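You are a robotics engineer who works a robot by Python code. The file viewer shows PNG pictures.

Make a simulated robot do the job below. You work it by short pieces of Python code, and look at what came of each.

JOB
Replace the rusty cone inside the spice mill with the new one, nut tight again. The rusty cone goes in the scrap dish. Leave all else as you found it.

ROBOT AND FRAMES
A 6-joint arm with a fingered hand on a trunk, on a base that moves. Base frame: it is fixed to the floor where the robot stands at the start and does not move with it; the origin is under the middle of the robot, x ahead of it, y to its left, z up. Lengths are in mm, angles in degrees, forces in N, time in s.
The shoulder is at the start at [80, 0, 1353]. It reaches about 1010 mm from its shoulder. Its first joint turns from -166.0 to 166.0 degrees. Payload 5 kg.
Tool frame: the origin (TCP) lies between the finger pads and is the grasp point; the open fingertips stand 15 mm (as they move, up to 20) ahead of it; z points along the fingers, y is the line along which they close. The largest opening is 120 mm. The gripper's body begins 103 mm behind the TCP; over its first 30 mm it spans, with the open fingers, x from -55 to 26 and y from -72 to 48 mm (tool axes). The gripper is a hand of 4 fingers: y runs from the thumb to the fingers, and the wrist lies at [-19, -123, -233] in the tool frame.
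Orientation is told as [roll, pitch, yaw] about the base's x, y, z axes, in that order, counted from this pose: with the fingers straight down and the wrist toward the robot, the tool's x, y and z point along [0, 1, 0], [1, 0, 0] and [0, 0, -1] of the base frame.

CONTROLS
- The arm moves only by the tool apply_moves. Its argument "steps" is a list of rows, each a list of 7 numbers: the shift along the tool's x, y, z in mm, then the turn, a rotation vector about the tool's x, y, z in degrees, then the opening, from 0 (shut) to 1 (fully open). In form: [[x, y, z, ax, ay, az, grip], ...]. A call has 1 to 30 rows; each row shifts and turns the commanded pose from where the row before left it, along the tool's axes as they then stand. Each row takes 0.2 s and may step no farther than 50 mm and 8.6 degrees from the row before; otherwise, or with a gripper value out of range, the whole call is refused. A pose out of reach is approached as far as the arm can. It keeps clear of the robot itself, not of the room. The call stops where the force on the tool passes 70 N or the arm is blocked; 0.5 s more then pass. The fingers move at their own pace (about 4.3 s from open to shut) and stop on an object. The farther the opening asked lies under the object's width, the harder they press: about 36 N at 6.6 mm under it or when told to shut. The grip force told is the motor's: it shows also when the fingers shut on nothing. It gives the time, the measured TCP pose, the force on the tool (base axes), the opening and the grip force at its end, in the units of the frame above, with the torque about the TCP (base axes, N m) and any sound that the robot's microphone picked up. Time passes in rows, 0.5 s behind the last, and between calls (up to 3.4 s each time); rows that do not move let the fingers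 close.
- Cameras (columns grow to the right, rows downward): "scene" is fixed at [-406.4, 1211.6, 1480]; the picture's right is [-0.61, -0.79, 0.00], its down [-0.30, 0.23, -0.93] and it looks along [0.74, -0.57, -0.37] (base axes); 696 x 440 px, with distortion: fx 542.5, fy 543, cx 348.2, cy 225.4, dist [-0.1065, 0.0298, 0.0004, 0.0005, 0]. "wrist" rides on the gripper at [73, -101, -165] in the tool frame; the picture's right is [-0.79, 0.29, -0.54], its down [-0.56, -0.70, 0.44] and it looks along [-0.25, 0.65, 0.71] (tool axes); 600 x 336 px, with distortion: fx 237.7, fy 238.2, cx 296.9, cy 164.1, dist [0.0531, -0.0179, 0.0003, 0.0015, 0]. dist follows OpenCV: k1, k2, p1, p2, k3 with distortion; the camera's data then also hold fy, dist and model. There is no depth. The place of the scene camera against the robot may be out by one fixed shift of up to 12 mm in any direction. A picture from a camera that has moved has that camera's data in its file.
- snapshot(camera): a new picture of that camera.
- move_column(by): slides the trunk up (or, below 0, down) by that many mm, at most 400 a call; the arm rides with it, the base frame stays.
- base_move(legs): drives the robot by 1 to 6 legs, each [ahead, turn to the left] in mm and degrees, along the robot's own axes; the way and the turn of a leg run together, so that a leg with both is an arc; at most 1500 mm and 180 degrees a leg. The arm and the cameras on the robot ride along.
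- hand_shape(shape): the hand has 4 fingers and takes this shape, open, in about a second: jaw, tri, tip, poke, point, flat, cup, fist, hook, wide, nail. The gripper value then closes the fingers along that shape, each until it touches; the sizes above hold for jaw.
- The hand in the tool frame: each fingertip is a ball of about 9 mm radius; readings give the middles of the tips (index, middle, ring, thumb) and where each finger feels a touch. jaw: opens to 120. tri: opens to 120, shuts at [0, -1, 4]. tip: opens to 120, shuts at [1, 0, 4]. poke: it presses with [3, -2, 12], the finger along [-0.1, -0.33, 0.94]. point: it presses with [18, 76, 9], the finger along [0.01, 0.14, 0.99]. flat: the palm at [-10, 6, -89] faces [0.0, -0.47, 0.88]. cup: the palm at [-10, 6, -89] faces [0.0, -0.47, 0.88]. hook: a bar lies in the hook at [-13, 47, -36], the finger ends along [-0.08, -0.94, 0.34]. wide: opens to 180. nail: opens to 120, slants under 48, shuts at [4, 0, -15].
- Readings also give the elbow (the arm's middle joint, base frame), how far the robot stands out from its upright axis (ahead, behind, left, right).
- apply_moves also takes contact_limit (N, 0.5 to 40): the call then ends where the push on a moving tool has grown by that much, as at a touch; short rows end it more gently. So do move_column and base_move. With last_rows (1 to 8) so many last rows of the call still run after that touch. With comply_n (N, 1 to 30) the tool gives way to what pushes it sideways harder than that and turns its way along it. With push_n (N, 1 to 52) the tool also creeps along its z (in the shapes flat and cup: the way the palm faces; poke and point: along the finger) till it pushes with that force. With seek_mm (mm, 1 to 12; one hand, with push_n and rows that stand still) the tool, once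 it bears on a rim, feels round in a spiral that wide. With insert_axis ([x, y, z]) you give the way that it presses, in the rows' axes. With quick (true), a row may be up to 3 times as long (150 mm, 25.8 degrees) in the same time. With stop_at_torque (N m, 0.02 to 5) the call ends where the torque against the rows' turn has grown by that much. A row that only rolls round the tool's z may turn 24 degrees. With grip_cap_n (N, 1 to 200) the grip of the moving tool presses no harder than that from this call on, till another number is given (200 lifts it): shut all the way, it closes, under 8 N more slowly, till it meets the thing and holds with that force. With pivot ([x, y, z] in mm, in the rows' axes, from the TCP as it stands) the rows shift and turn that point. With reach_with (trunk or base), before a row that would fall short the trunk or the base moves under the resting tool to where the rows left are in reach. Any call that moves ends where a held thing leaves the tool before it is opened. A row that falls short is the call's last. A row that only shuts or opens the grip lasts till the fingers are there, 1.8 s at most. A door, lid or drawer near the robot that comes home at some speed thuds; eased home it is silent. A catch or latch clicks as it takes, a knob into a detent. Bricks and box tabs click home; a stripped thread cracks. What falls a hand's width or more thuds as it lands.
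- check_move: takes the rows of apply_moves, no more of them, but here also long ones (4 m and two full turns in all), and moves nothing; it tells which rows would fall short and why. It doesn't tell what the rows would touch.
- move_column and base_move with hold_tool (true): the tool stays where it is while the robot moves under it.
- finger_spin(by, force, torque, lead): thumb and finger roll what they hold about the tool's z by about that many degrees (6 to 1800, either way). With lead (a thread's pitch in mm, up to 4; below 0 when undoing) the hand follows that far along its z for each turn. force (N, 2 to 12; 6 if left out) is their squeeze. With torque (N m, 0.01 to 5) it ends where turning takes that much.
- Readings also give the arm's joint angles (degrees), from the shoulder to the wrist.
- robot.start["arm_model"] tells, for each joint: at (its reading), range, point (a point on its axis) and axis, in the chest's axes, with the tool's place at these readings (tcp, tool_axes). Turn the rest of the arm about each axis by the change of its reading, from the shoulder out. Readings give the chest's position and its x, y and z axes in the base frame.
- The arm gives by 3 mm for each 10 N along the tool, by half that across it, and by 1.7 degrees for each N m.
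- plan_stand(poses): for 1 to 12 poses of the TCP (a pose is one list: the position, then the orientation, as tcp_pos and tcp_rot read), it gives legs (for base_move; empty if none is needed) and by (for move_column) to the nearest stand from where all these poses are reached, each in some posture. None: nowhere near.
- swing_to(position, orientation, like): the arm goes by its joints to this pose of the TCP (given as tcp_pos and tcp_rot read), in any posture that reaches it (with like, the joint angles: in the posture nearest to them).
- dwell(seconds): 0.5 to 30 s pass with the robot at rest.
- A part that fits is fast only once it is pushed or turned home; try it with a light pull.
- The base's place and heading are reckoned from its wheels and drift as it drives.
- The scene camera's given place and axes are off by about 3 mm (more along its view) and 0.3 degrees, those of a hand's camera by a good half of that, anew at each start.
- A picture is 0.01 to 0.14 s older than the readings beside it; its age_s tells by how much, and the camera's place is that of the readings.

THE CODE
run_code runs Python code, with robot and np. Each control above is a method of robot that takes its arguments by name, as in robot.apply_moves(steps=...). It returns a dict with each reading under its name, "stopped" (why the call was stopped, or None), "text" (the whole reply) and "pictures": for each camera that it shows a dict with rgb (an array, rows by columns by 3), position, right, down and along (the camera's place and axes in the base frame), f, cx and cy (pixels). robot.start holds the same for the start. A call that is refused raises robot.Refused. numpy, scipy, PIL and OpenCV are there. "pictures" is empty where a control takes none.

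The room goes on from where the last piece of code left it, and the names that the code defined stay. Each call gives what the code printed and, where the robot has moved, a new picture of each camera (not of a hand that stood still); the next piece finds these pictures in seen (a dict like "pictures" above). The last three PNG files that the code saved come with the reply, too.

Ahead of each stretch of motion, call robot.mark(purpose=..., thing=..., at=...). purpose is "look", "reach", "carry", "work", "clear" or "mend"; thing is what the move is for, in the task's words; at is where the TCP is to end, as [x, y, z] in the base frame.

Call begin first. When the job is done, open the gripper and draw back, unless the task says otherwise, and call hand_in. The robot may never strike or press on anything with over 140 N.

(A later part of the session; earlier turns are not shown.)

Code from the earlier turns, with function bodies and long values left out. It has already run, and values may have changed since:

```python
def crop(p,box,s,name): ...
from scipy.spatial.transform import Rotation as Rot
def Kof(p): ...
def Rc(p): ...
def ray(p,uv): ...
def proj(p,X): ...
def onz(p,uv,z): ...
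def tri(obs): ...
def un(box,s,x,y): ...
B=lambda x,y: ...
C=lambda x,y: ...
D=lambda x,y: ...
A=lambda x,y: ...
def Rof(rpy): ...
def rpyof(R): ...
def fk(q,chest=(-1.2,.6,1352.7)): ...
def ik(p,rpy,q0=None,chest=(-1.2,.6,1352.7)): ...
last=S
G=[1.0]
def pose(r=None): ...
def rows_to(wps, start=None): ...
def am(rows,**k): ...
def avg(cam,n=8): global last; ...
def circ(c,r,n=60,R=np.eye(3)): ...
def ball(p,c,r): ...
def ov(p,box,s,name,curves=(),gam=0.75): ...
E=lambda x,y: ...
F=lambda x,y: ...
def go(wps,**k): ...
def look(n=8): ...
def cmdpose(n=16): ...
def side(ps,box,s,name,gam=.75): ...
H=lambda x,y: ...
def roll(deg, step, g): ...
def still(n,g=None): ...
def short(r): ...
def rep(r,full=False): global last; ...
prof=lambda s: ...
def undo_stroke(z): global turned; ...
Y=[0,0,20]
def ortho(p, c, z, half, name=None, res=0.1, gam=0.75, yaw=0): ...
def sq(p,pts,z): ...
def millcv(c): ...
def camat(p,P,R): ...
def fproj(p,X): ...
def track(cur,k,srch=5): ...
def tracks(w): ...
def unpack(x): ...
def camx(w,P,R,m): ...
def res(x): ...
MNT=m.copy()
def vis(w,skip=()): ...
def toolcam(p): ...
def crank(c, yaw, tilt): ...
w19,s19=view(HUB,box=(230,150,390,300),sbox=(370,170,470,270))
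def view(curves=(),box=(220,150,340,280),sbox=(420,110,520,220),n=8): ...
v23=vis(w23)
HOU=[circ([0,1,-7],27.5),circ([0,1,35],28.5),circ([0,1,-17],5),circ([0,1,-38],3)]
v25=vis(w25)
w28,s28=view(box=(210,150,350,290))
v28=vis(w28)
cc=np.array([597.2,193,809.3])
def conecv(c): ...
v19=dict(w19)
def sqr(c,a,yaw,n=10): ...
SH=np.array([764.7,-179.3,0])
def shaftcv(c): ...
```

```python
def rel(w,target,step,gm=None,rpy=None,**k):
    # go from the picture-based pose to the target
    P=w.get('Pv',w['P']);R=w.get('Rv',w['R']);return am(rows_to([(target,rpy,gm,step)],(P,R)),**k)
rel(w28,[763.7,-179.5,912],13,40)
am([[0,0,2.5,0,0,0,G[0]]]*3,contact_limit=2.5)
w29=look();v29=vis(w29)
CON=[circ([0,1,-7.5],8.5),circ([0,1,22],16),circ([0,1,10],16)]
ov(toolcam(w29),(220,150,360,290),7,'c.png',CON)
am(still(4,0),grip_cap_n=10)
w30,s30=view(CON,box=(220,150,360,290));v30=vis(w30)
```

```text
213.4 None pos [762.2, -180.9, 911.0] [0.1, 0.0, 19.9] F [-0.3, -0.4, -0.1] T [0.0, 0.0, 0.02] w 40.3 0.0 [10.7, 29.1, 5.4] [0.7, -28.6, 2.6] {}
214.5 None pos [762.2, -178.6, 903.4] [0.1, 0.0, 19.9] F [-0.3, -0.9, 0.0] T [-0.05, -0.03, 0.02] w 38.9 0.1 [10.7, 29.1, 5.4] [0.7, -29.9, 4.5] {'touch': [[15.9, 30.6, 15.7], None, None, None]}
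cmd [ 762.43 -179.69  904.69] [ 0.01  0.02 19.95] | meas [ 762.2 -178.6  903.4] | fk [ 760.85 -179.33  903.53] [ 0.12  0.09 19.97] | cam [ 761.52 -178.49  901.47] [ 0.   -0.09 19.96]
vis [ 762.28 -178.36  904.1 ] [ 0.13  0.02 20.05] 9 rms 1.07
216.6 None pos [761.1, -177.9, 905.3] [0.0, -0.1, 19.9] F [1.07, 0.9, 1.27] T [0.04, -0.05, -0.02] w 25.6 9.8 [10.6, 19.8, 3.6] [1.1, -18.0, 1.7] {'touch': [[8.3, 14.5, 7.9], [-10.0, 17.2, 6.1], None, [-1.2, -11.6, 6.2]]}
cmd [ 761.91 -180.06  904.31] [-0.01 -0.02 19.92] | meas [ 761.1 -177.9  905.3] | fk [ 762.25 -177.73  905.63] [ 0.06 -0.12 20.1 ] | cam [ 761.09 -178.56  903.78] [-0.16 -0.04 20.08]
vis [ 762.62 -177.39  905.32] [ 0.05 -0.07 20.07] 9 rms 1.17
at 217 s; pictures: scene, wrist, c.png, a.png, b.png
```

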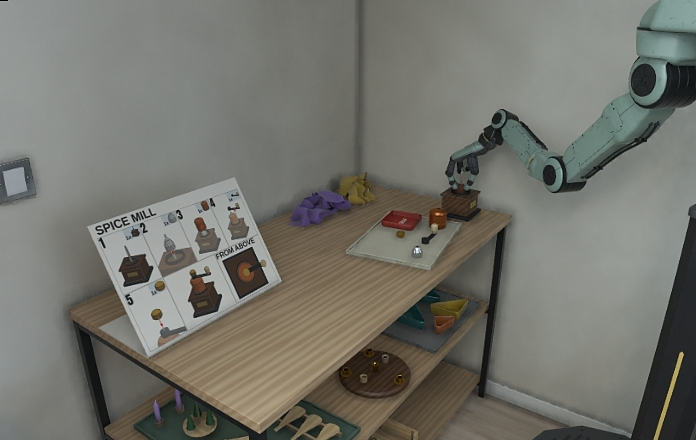

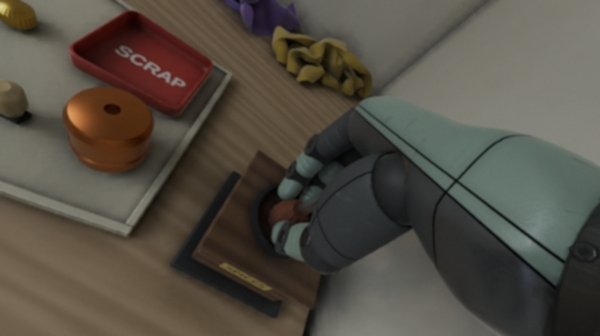

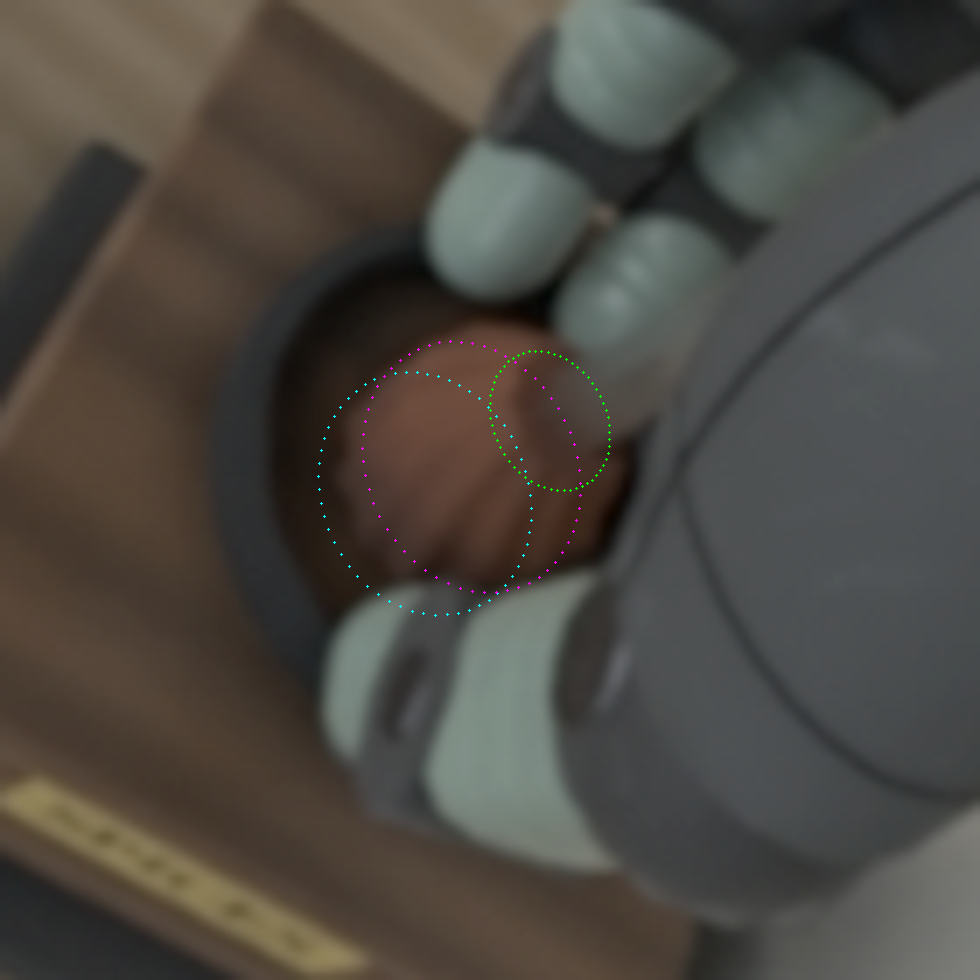

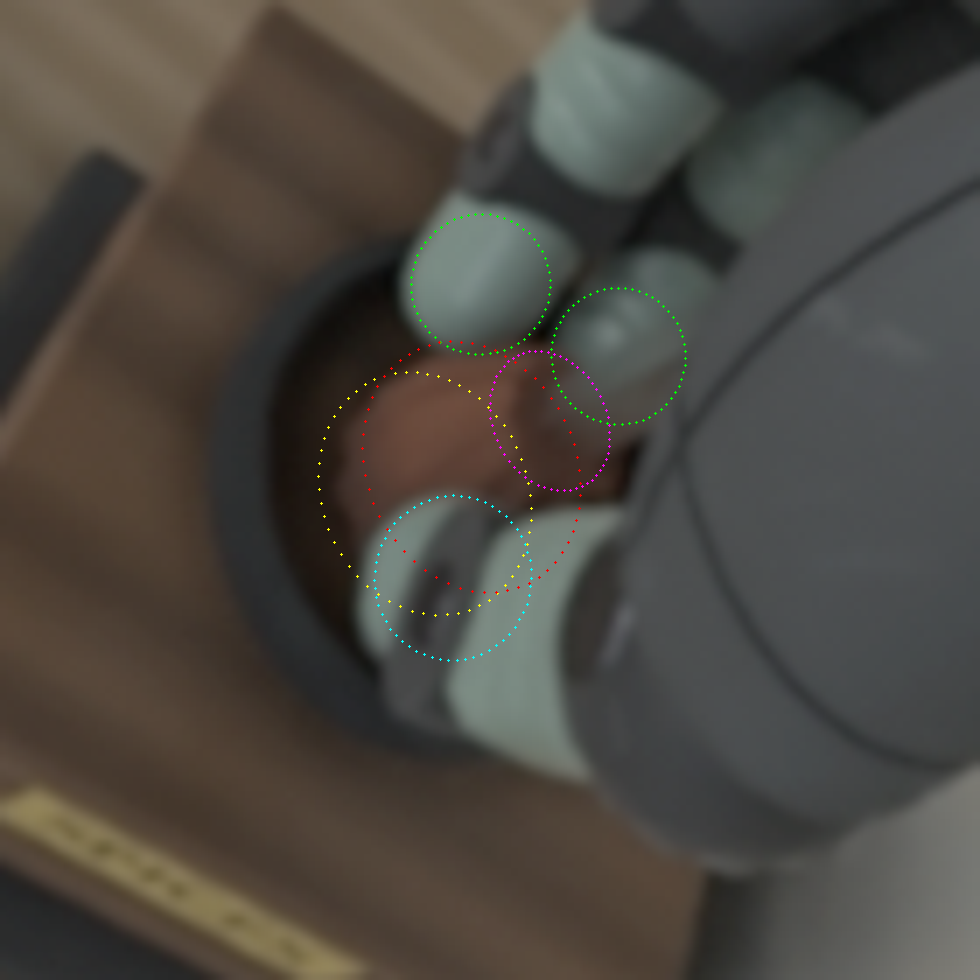

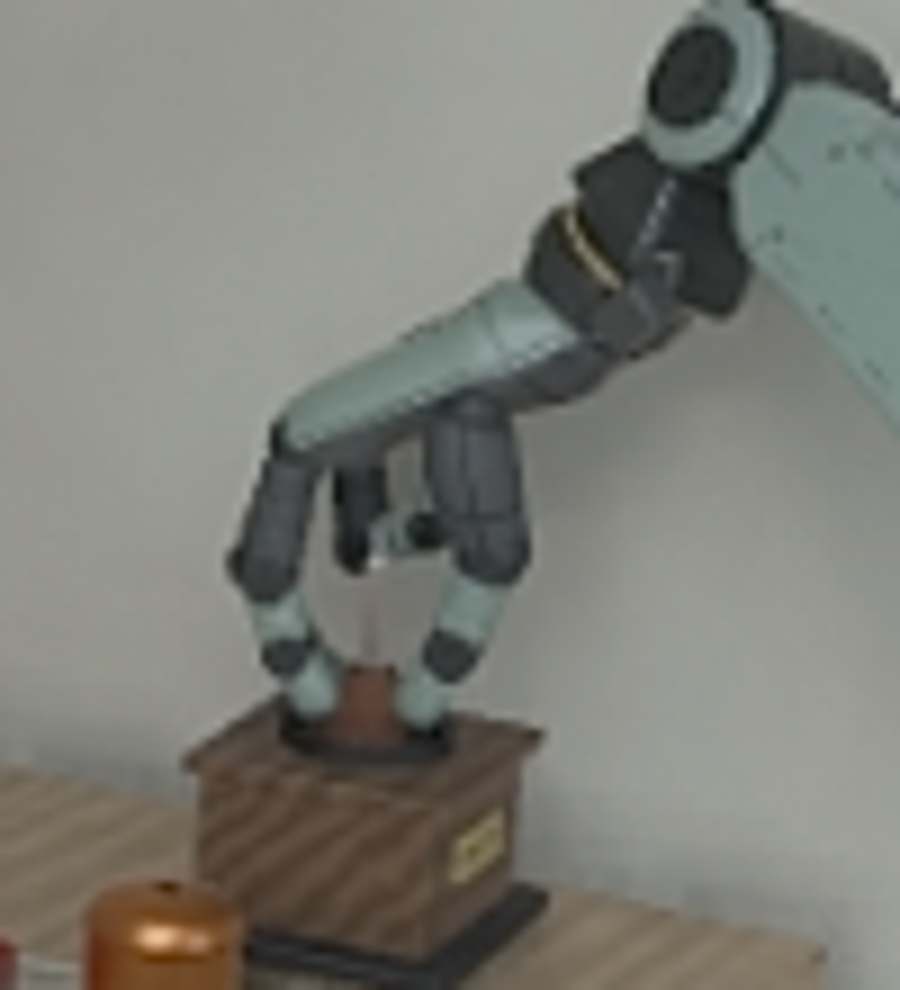

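```python
robot.mark(purpose='carry',thing='rusty cone',at=[808,54,838])
def dmove(d,step,gm=None,tail=0,**k):
    R=Rof(last['tcp_rot']);R=Rof([0,0,last['tcp_rot'][2]]) if np.abs(last['tcp_rot'][:2]).max()<.5 else R
    rows=rows_to([(np.array(d,float),None,gm,step)],(np.zeros(3),R));return am(rows+still(tail,rows[-1][6]),**k)
dmove([.6,1.2,14],3.6,tail=3,contact_limit=7)
w31,s31=view(CON,box=(220,150,360,290));v31=vis(w31)
```

```text
218.5 None pos [764.0, -179.0, 918.9] [0.0, 0.0, 19.9] F [0.0, -0.23, 0.24] T [-0.01, 0.01, -0.03] w 16.3 4.7 [9.6, 13.0, 3.8] [1.2, -14.0, 2.6] {'touch': [None, [-5.4, 12.9, 12.6], None, [-1.3, -6.1, 7.9]]}
cmd [ 762.6  -178.91  918.35] [ 0.05  0.01 19.96] | meas [ 764.  -179.   918.9] | fk [ 763.1  -177.91  919.22] [ 0.04  0.05 20.03] | cam [ 764.02 -177.96  917.2 ] [ 0.    0.02 20.  ]
vis [ 763.62 -177.04  919.09] [ 0.06  0.02 20.  ] 9 rms 0.94
at 219 s; pictures: scene, wrist, a.png, b.png
```

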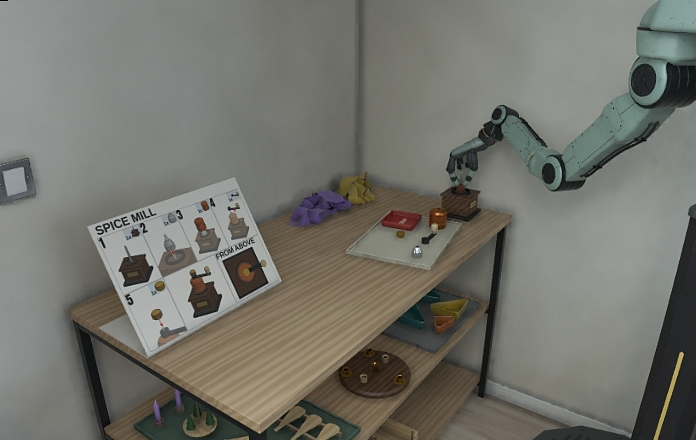

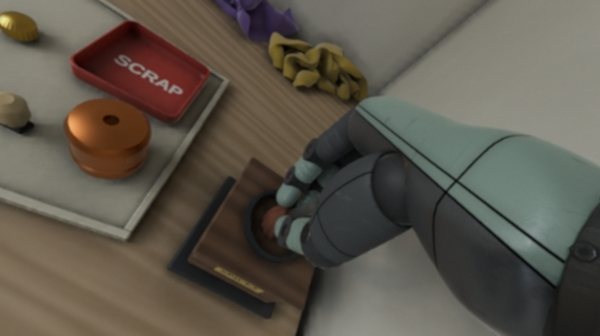

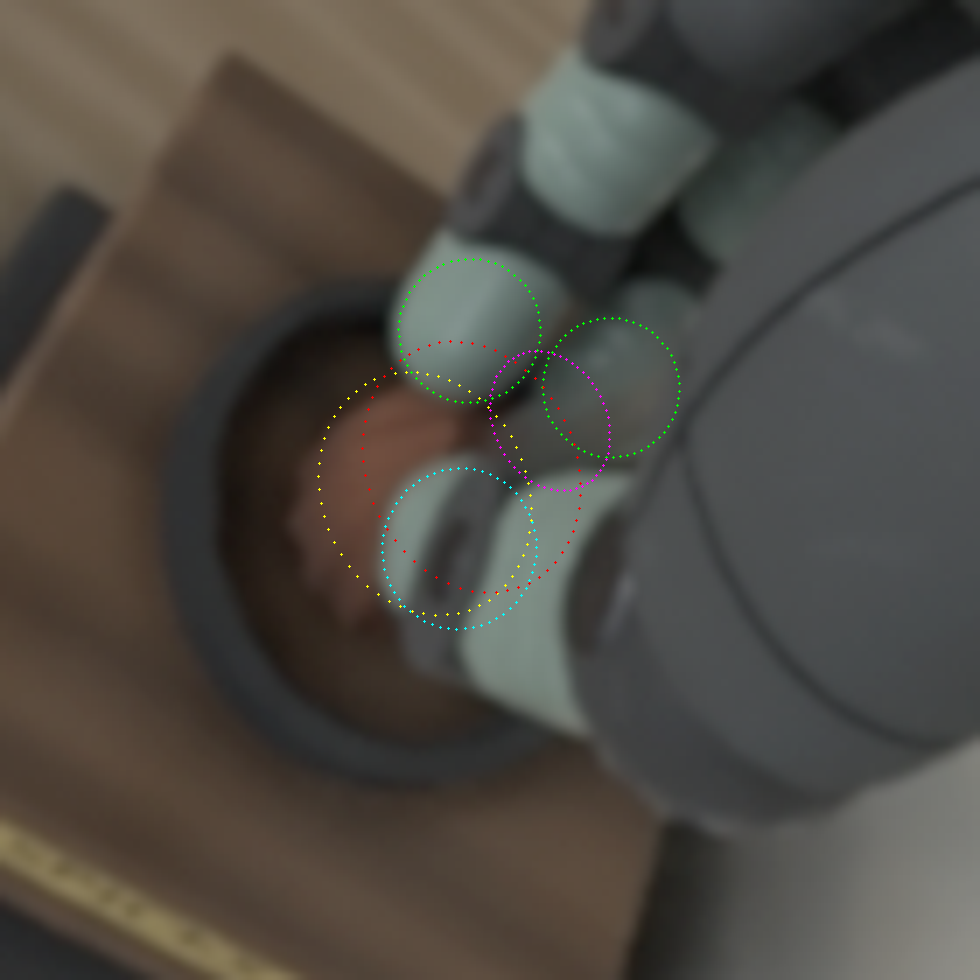

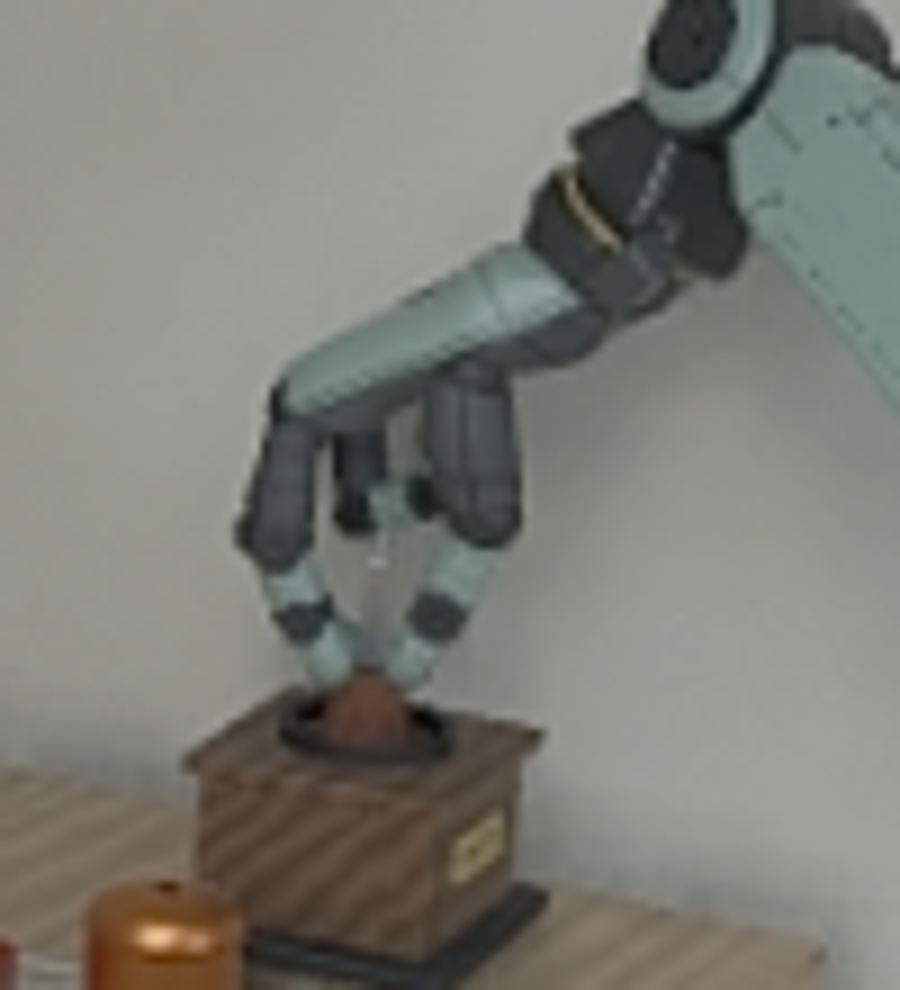

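```python
robot.mark(purpose='mend',thing='rusty cone',at=[764.2,-179.4,899])
am(still(1,30/120)+rows_to([([763.9,-179.8,908],Y,30,6)],cmdpose()))
am([[0,0,2,0,0,0,G[0]]]*6,contact_limit=4)
print(last['fingertips'])
w32,s32=view(CON,box=(220,150,360,290));v32=vis(w32)
```

```text
220.2 None pos [764.3, -179.2, 909.5] [0.0, 0.0, 19.9] F [-0.6, -0.5, -0.1] T [0.03, 0.0, 0.01] w 30.4 0.1 [11.2, 23.6, 3.8] [-1.3, -25.1, 2.3] {}
221.8 stopped in row 6: the force on the tool changed by as much as was asked; the commanded pose now lies on the row's line, as far along as the tool got pos [764.3, -180.7, 903.0] [0.0, 0.0, 19.9] F [1.9, -0.1, 1.9] T [-0.05, 0.01, 0.01] w 29.4 0.0 [11.2, 23.6, 3.8] [-0.3, -22.6, 3.6] {'touch': [None, None, None, [2.3, -25.3, 13.7]], 'stopped in row 6': "the force on the tool changed by as much as was asked; the commanded pose now lies on the row's line, as far along as the tool got"}
[[11.2, 23.6, 3.8], [-11.9, 24.1, 4.8], [-32.6, -7.7, -65.0], [-0.3, -22.6, 3.6]]
cmd [ 763.94 -179.85  902.31] [-0.02 -0.11 19.93] | meas [ 764.3 -180.7  903. ] | fk [ 764.38 -180.84  903.74] [-0.04  0.01 20.01] | cam [ 764.52 -180.66  900.3 ] [-0.21 -0.   20.15]
vis [ 764.97 -179.53  903.06] [ 0.06  0.   20.04] 9 rms 1.18
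at 222 s; pictures: scene, wrist, a.png, b.png
```

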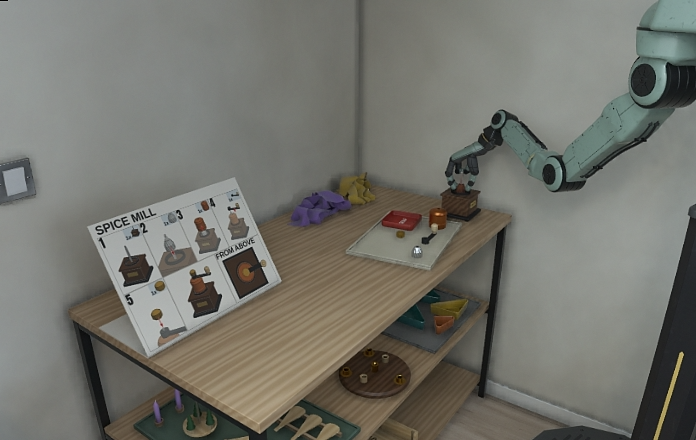

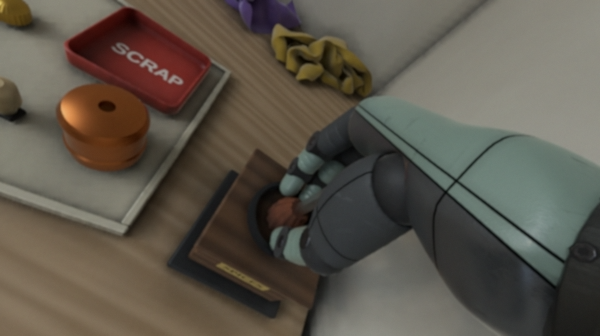

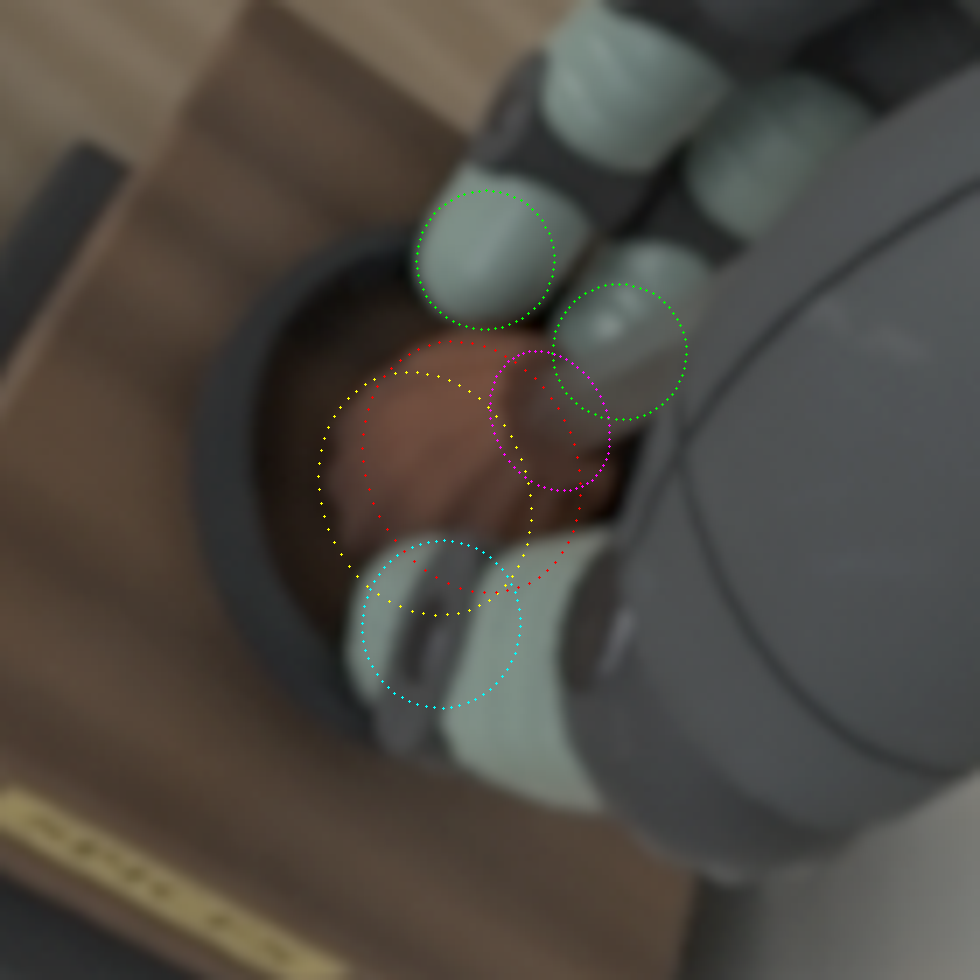

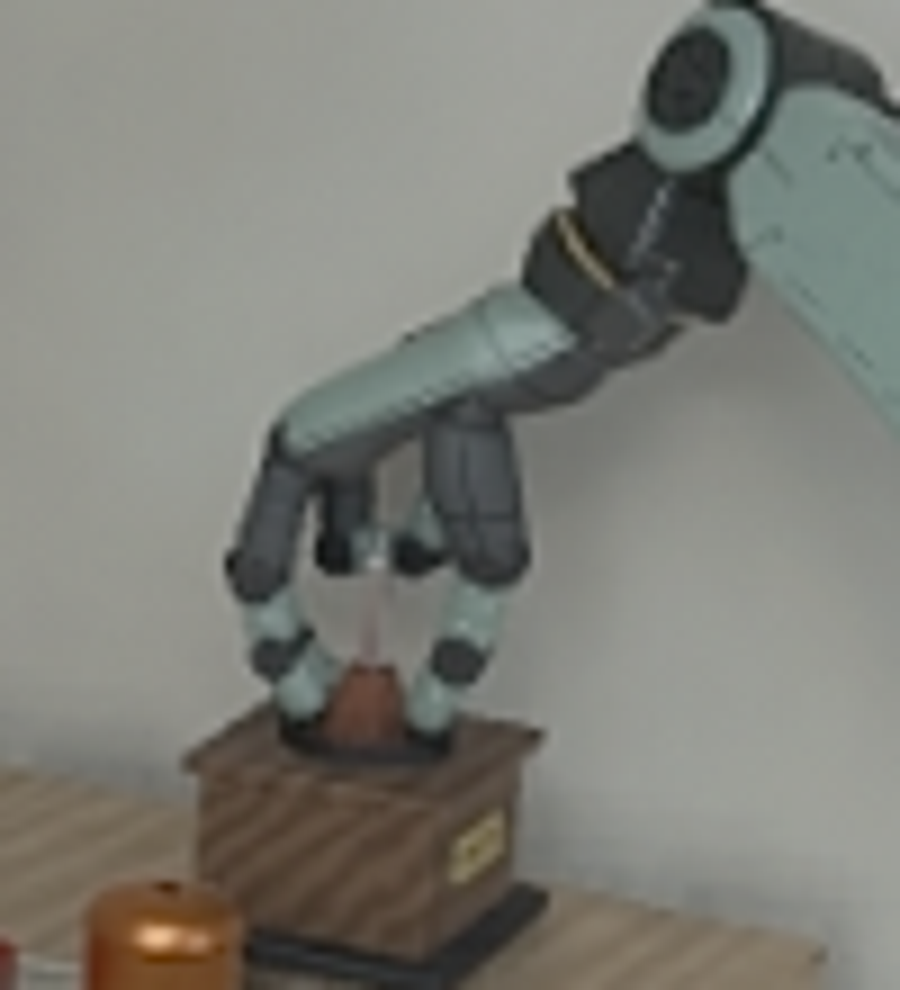

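```python
am([[0,1.0,0,0,0,0,G[0]]]+still(5),push_n=6)
print(last['fingertips'])
w33,s33=view(CON,box=(220,150,360,290));v33=vis(w33)
```

```text
223.5 None pos [764.5, -179.1, 899.7] [0.0, -0.1, 19.9] F [0.5, -0.66, 4.16] T [-0.01, -0.04, 0.0] w 31.3 5.3 [11.0, 22.5, 4.2] [0.1, -23.2, 2.0] {'touch': [[15.6, 24.0, 12.1], [-12.3, 21.2, 8.2], None, [2.2, -20.8, 9.0]]}
[[11.0, 22.5, 4.2], [-11.9, 21.8, 4.0], [-32.0, -7.1, -71.6], [0.1, -23.2, 2.0]]
cmd [ 765.03 -179.26  897.95] [ 0.09 -0.03 19.98] | meas [ 764.5 -179.1  899.7] | fk [ 764.71 -179.39  900.  ] [-0.08 -0.08 19.96] | cam [ 765.09 -180.66  898.58] [-0.19 -0.1  19.98]
vis [ 765.47 -179.07  900.48] [ 0.04 -0.07 20.  ] 9 rms 1.16
at 224 s; pictures: scene, wrist, a.png, b.png
```

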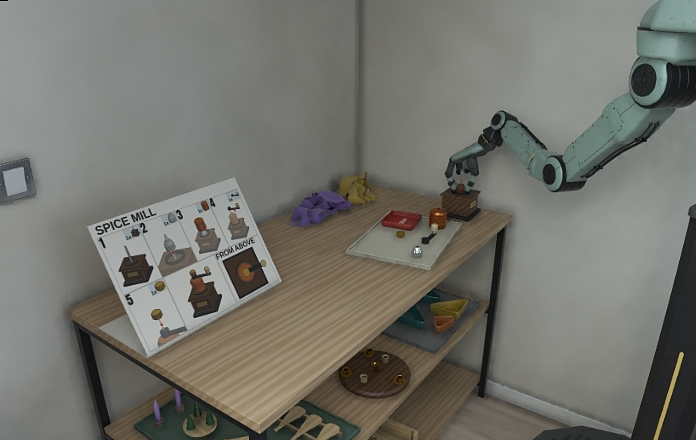

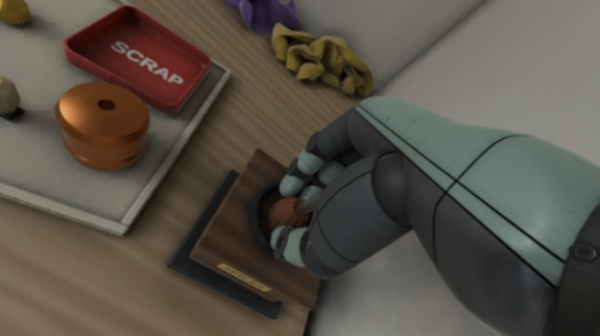

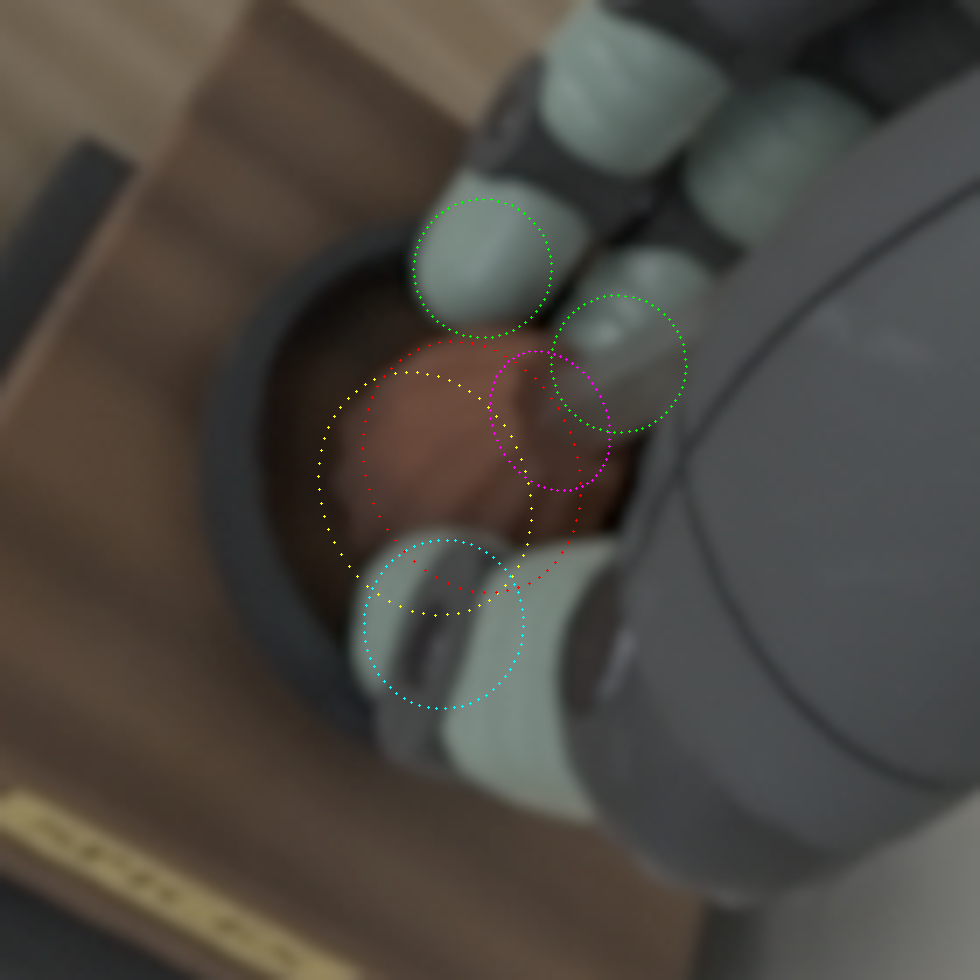

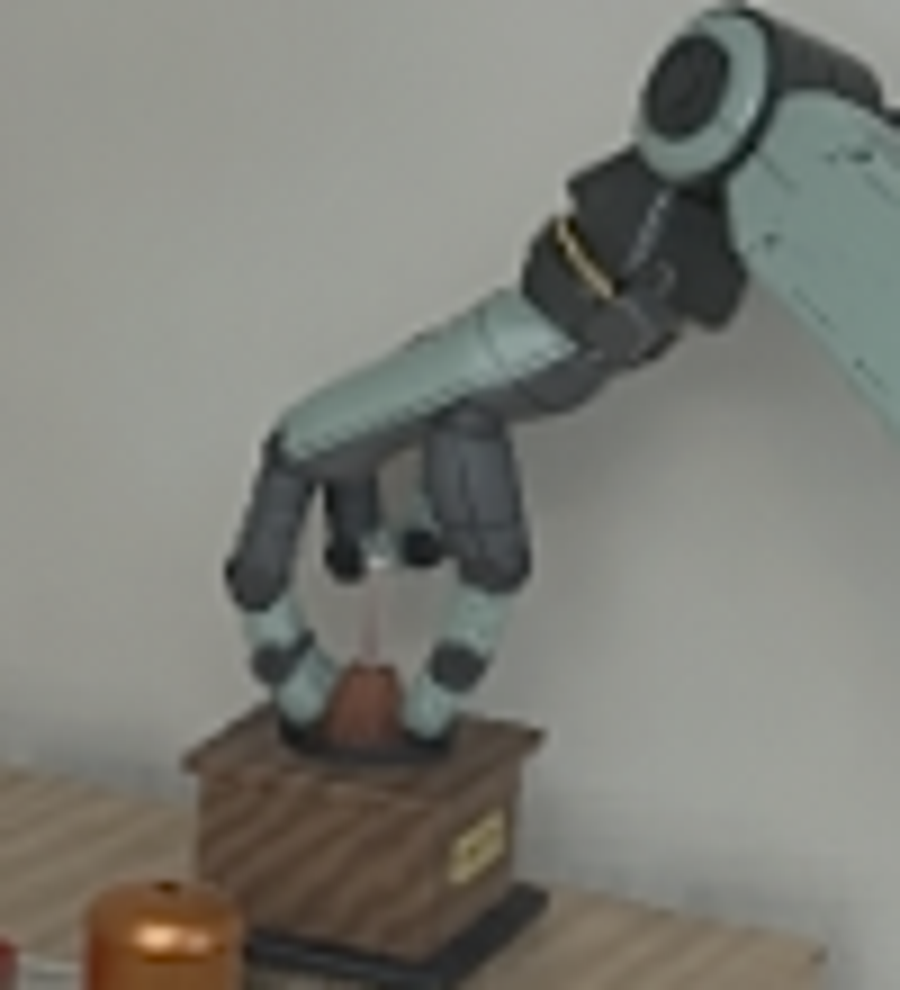

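```python
am(still(5,0),push_n=6,grip_cap_n=8)
print(last['fingertips'])
w34=look();v34=vis(w34)
dmove([0,0,12],3,tail=3,contact_limit=12)
print(last['fingertips'])
w35,s35=view(CON,box=(220,150,360,290));v35=vis(w35)
side([w34,w35],(250,175,325,255),10,'c.png',gam=.6)
```

```text
224.7 None pos [764.1, -179.4, 899.8] [0.0, 0.0, 19.9] F [-0.32, -0.87, 6.04] T [-0.04, 0.07, -0.02] w 28.1 8.0 [11.2, 21.9, 4.5] [0.1, -22.4, 2.5] {'touch': [[6.9, 15.1, 4.0], [-8.1, 17.3, 5.4], None, [1.1, -17.0, 5.5]]}
[[11.2, 21.9, 4.5], [-10.9, 22.1, 3.5], [-33.2, -4.1, -76.9], [0.1, -22.4, 2.5]]
cmd [ 764.63 -179.2   897.9 ] [-0.05 -0.05 19.99] | meas [ 764.1 -179.4  899.8] | fk [ 763.95 -179.21  899.14] [ 0.04  0.07 19.99] | cam [ 764.72 -180.96  898.7 ] [-0.18  0.01 19.99]
vis [ 765.15 -179.44  900.75] [ 0.05  0.04 20.02] 9 rms 1.25
226.6 None pos [765.5, -179.7, 910.2] [0.0, 0.0, 19.9] F [-1.19, -0.85, 1.0] T [0.01, 0.0, 0.02] w 22.5 7.7 [10.5, 18.4, 4.5] [0.1, -19.2, 2.9] {'touch': [None, [-6.3, 15.3, 13.0], None, [-1.6, -11.5, 6.2]]}
[[10.5, 18.4, 4.5], [-11.2, 18.8, 4.2], [-32.9, -5.5, -76.9], [0.1, -19.2, 2.9]]
cmd [ 764.81 -178.9   909.96] [ 0.06 -0.01 19.98] | meas [ 765.5 -179.7  910.2] | fk [ 764.44 -178.24  908.2 ] [ 0.07  0.09 20.05] | cam [ 764.42 -179.26  908.5 ] [-0.11  0.   20.01]
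vis [ 765.87 -178.2   910.15] [ 0.04  0.03 20.03] 9 rms 1.22
at 227 s; pictures: scene, wrist, a.png, b.png, c.png
```

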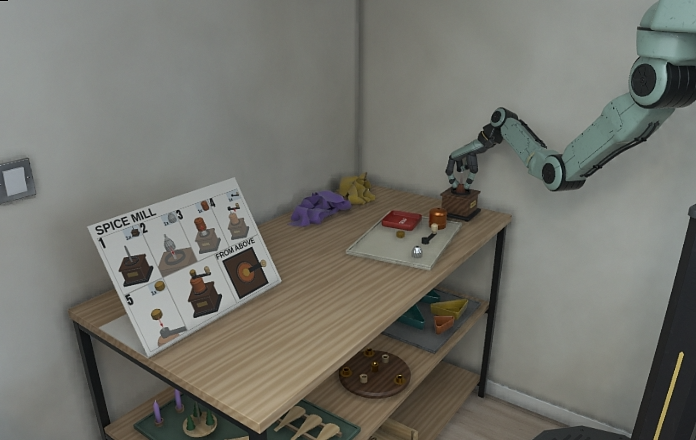

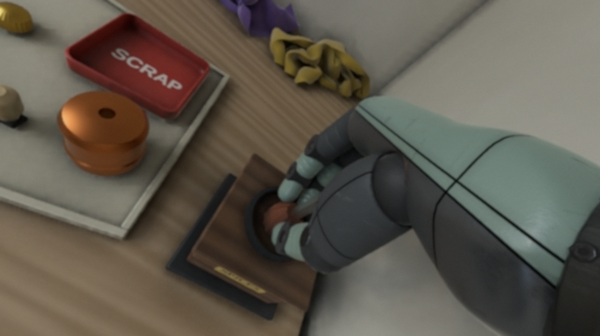

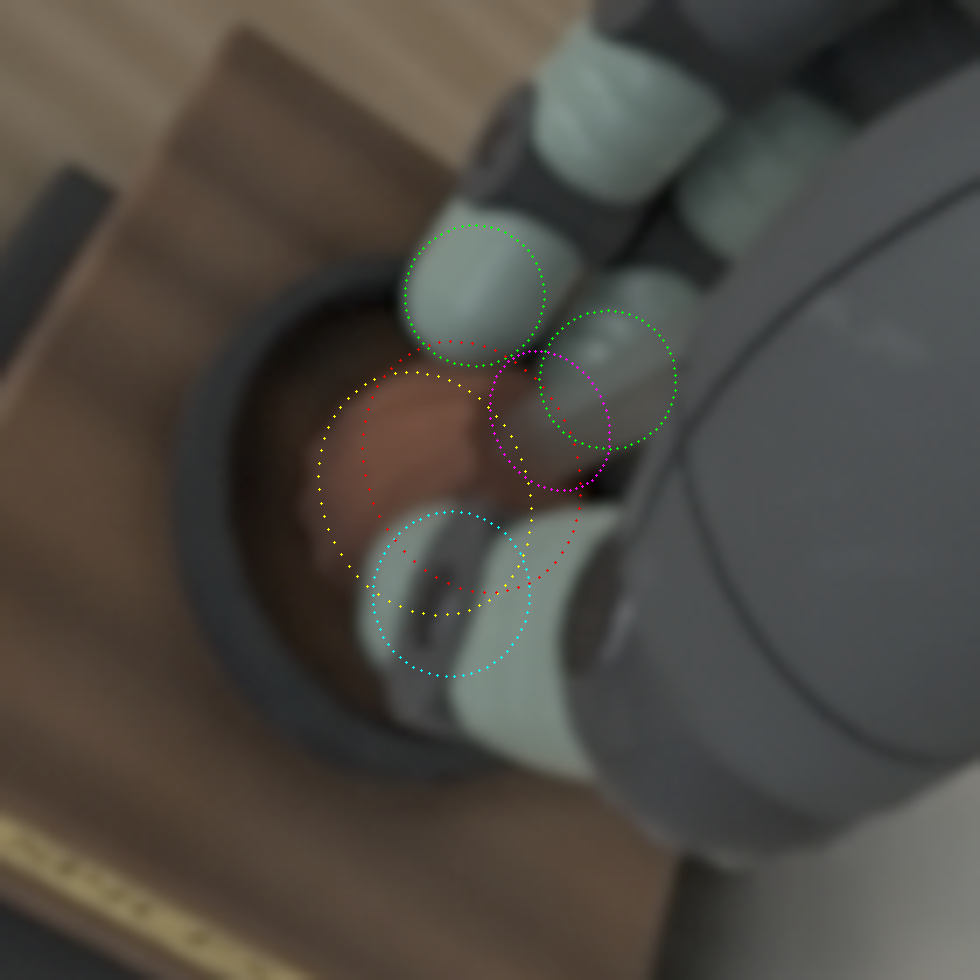

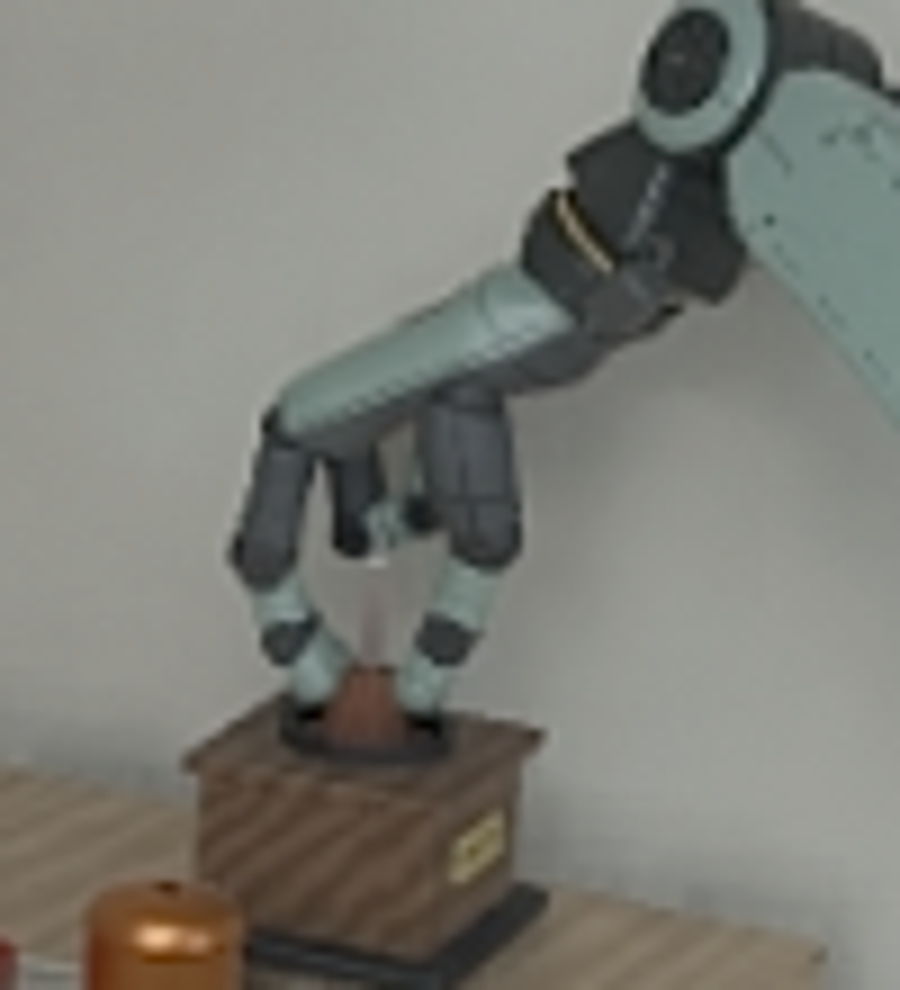

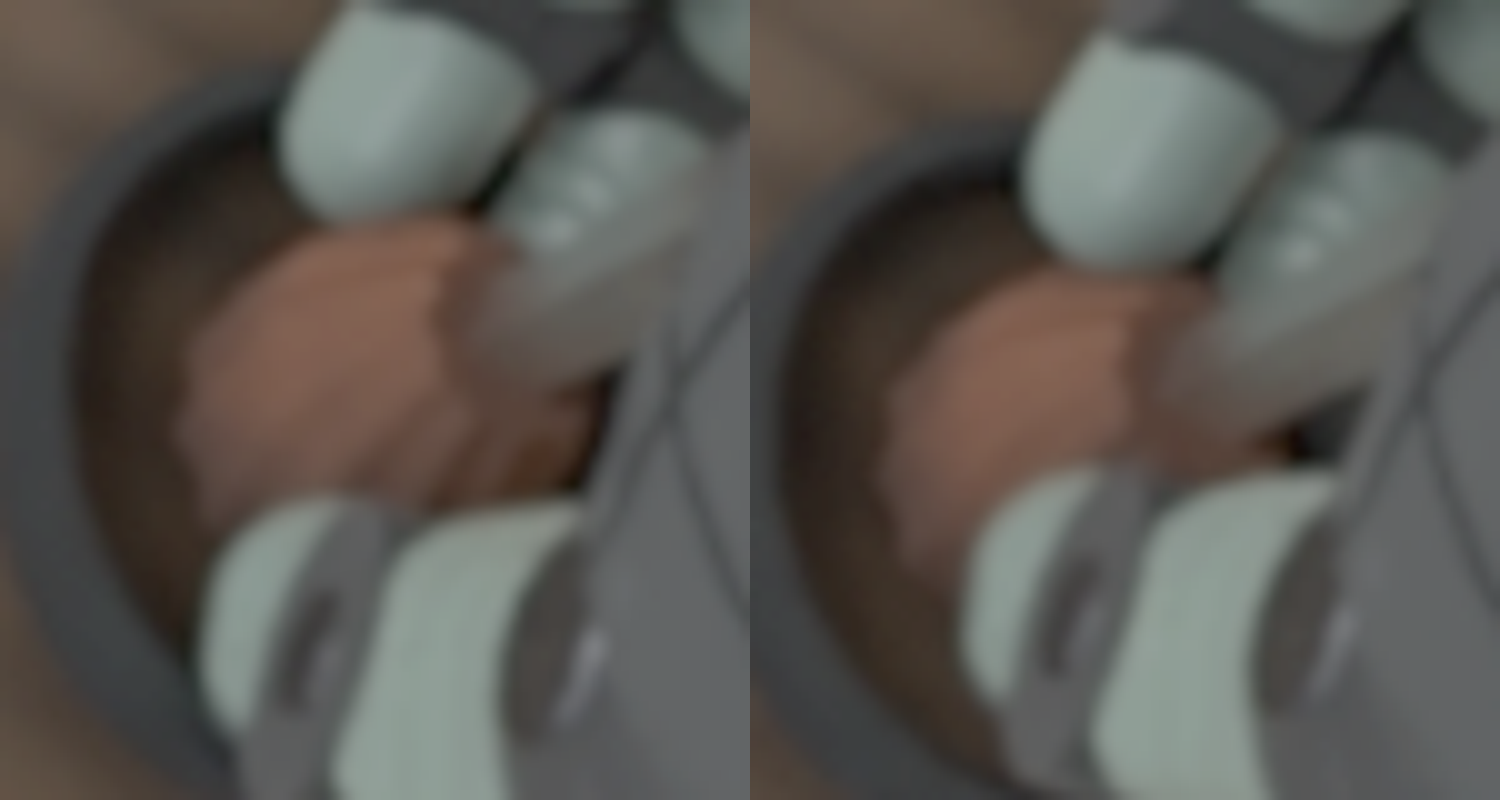

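```python
am(still(1,31/120)+rows_to([([764.6,-179.6,901.5],Y,31,4)],cmdpose()))
am(still(6),push_n=11)
print(last['fingertips'])
am(still(5,0),push_n=11,grip_cap_n=22)
print(last['fingertips'])
w36=look();v36=vis(w36)
dz=w36['Pv'][2]-w36['Pc'][2]
for d in (dz,2.5,2.5):
    dmove([0,0,d],1.5,tail=3)
    print(last['fingertips'])
w37,s37=view(CON,box=(220,150,360,290));v37=vis(w37)
side([w36,w37],(250,175,325,255),10,'c.png',gam=.6)
```

```text
228.7 None pos [765.3, -178.9, 903.4] [0.0, 0.0, 19.9] F [0.0, -0.7, 4.5] T [0.0, 0.06, -0.02] w 29.7 0.1 [10.8, 24.0, 4.9] [0.0, -23.8, 3.5] {'touch': [[17.2, 23.5, 15.6], None, None, [3.1, -24.2, 12.9]]}
230.4 None pos [765.5, -179.4, 902.5] [-0.2, -0.2, 20.0] F [1.05, -1.12, 9.42] T [0.05, 0.1, 0.04] w 28.7 0.1 [10.8, 23.4, 4.7] [-0.3, -23.9, 4.0] {'touch': [[16.7, 23.1, 14.2], None, None, [2.7, -25.3, 12.4]]}
[[10.8, 23.4, 4.7], [-11.1, 24.5, 3.9], [-32.8, -9.5, -66.1], [-0.3, -23.9, 4.0]]
232.4 None pos [765.5, -179.4, 899.6] [0.0, -0.2, 19.9] F [-1.6, 0.13, 10.23] T [-0.02, 0.11, -0.03] w 24.3 22.7 [11.9, 18.9, 4.6] [0.4, -22.0, 3.5] {'touch': [[8.1, 14.2, 3.7], [-8.6, 15.1, 4.2], None, [0.0, -15.9, 3.4]]}
[[11.9, 18.9, 4.6], [-11.3, 19.9, 4.2], [-32.4, -6.0, -77.3], [0.4, -22.0, 3.5]]
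cmd [ 764.72 -179.4   893.31] [-0.14 -0.02 19.99] | meas [ 765.5 -179.4  899.6] | fk [ 763.63 -180.24  899.46] [-0.09 -0.09 19.92] | cam [ 764.86 -178.57  898.95] [-0.17  0.   19.87]
vis [ 765.68 -178.75  899.72] [ 0.02 -0.13 19.96] 9 rms 1.17
234.2 None pos [763.9, -180.7, 899.9] [0.1, 0.0, 19.9] F [1.19, 0.65, 1.44] T [-0.02, -0.01, -0.01] w 23.1 15.8 [11.4, 20.0, 5.1] [0.4, -22.0, 3.5] {'touch': [[9.4, 13.9, 4.9], [-7.6, 14.9, 3.7], None, [0.3, -14.9, 4.6]]}
[[11.4, 20.0, 5.1], [-12.3, 20.4, 4.6], [-32.7, -5.6, -78.0], [0.4, -22.0, 3.5]]
235.3 None pos [763.9, -180.0, 901.4] [0.1, 0.0, 19.9] F [0.55, -0.3, -1.13] T [0.01, 0.01, 0.0] w 23.2 14.9 [11.4, 18.9, 4.9] [0.4, -22.0, 3.5] {'touch': [[8.8, 14.3, 5.1], [-8.0, 14.5, 4.9], None, [-0.9, -14.1, 3.9]]}
[[11.4, 18.9, 4.9], [-11.5, 21.1, 5.8], [-32.7, -5.6, -78.0], [0.4, -22.0, 3.5]]
236.4 None pos [764.3, -179.4, 902.9] [0.1, 0.0, 19.9] F [-0.19, -0.36, -1.22] T [0.01, -0.01, 0.0] w 23.2 15.5 [11.4, 18.9, 4.9] [0.4, -22.0, 3.5] {'touch': [[9.5, 13.3, 5.0], [-7.6, 14.6, 5.5], None, [-1.1, -14.6, 3.2]]}
[[11.4, 18.9, 4.9], [-11.5, 21.1, 5.8], [-32.7, -5.6, -78.0], [0.4, -22.0, 3.5]]
cmd [ 764.77 -179.09  904.47] [-0.13 -0.1  19.9 ] | meas [ 764.3 -179.4  902.9] | fk [ 764.4  -179.6   903.68] [-0.03  0.   20.07] | cam [ 764.42 -180.49  901.37] [-0.05  0.03 20.07]
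vis [ 765.37 -179.21  903.01] [ 0.13  0.03 20.03] 9 rms 1.17
at 236 s; pictures: scene, wrist, a.png, b.png, c.png
```

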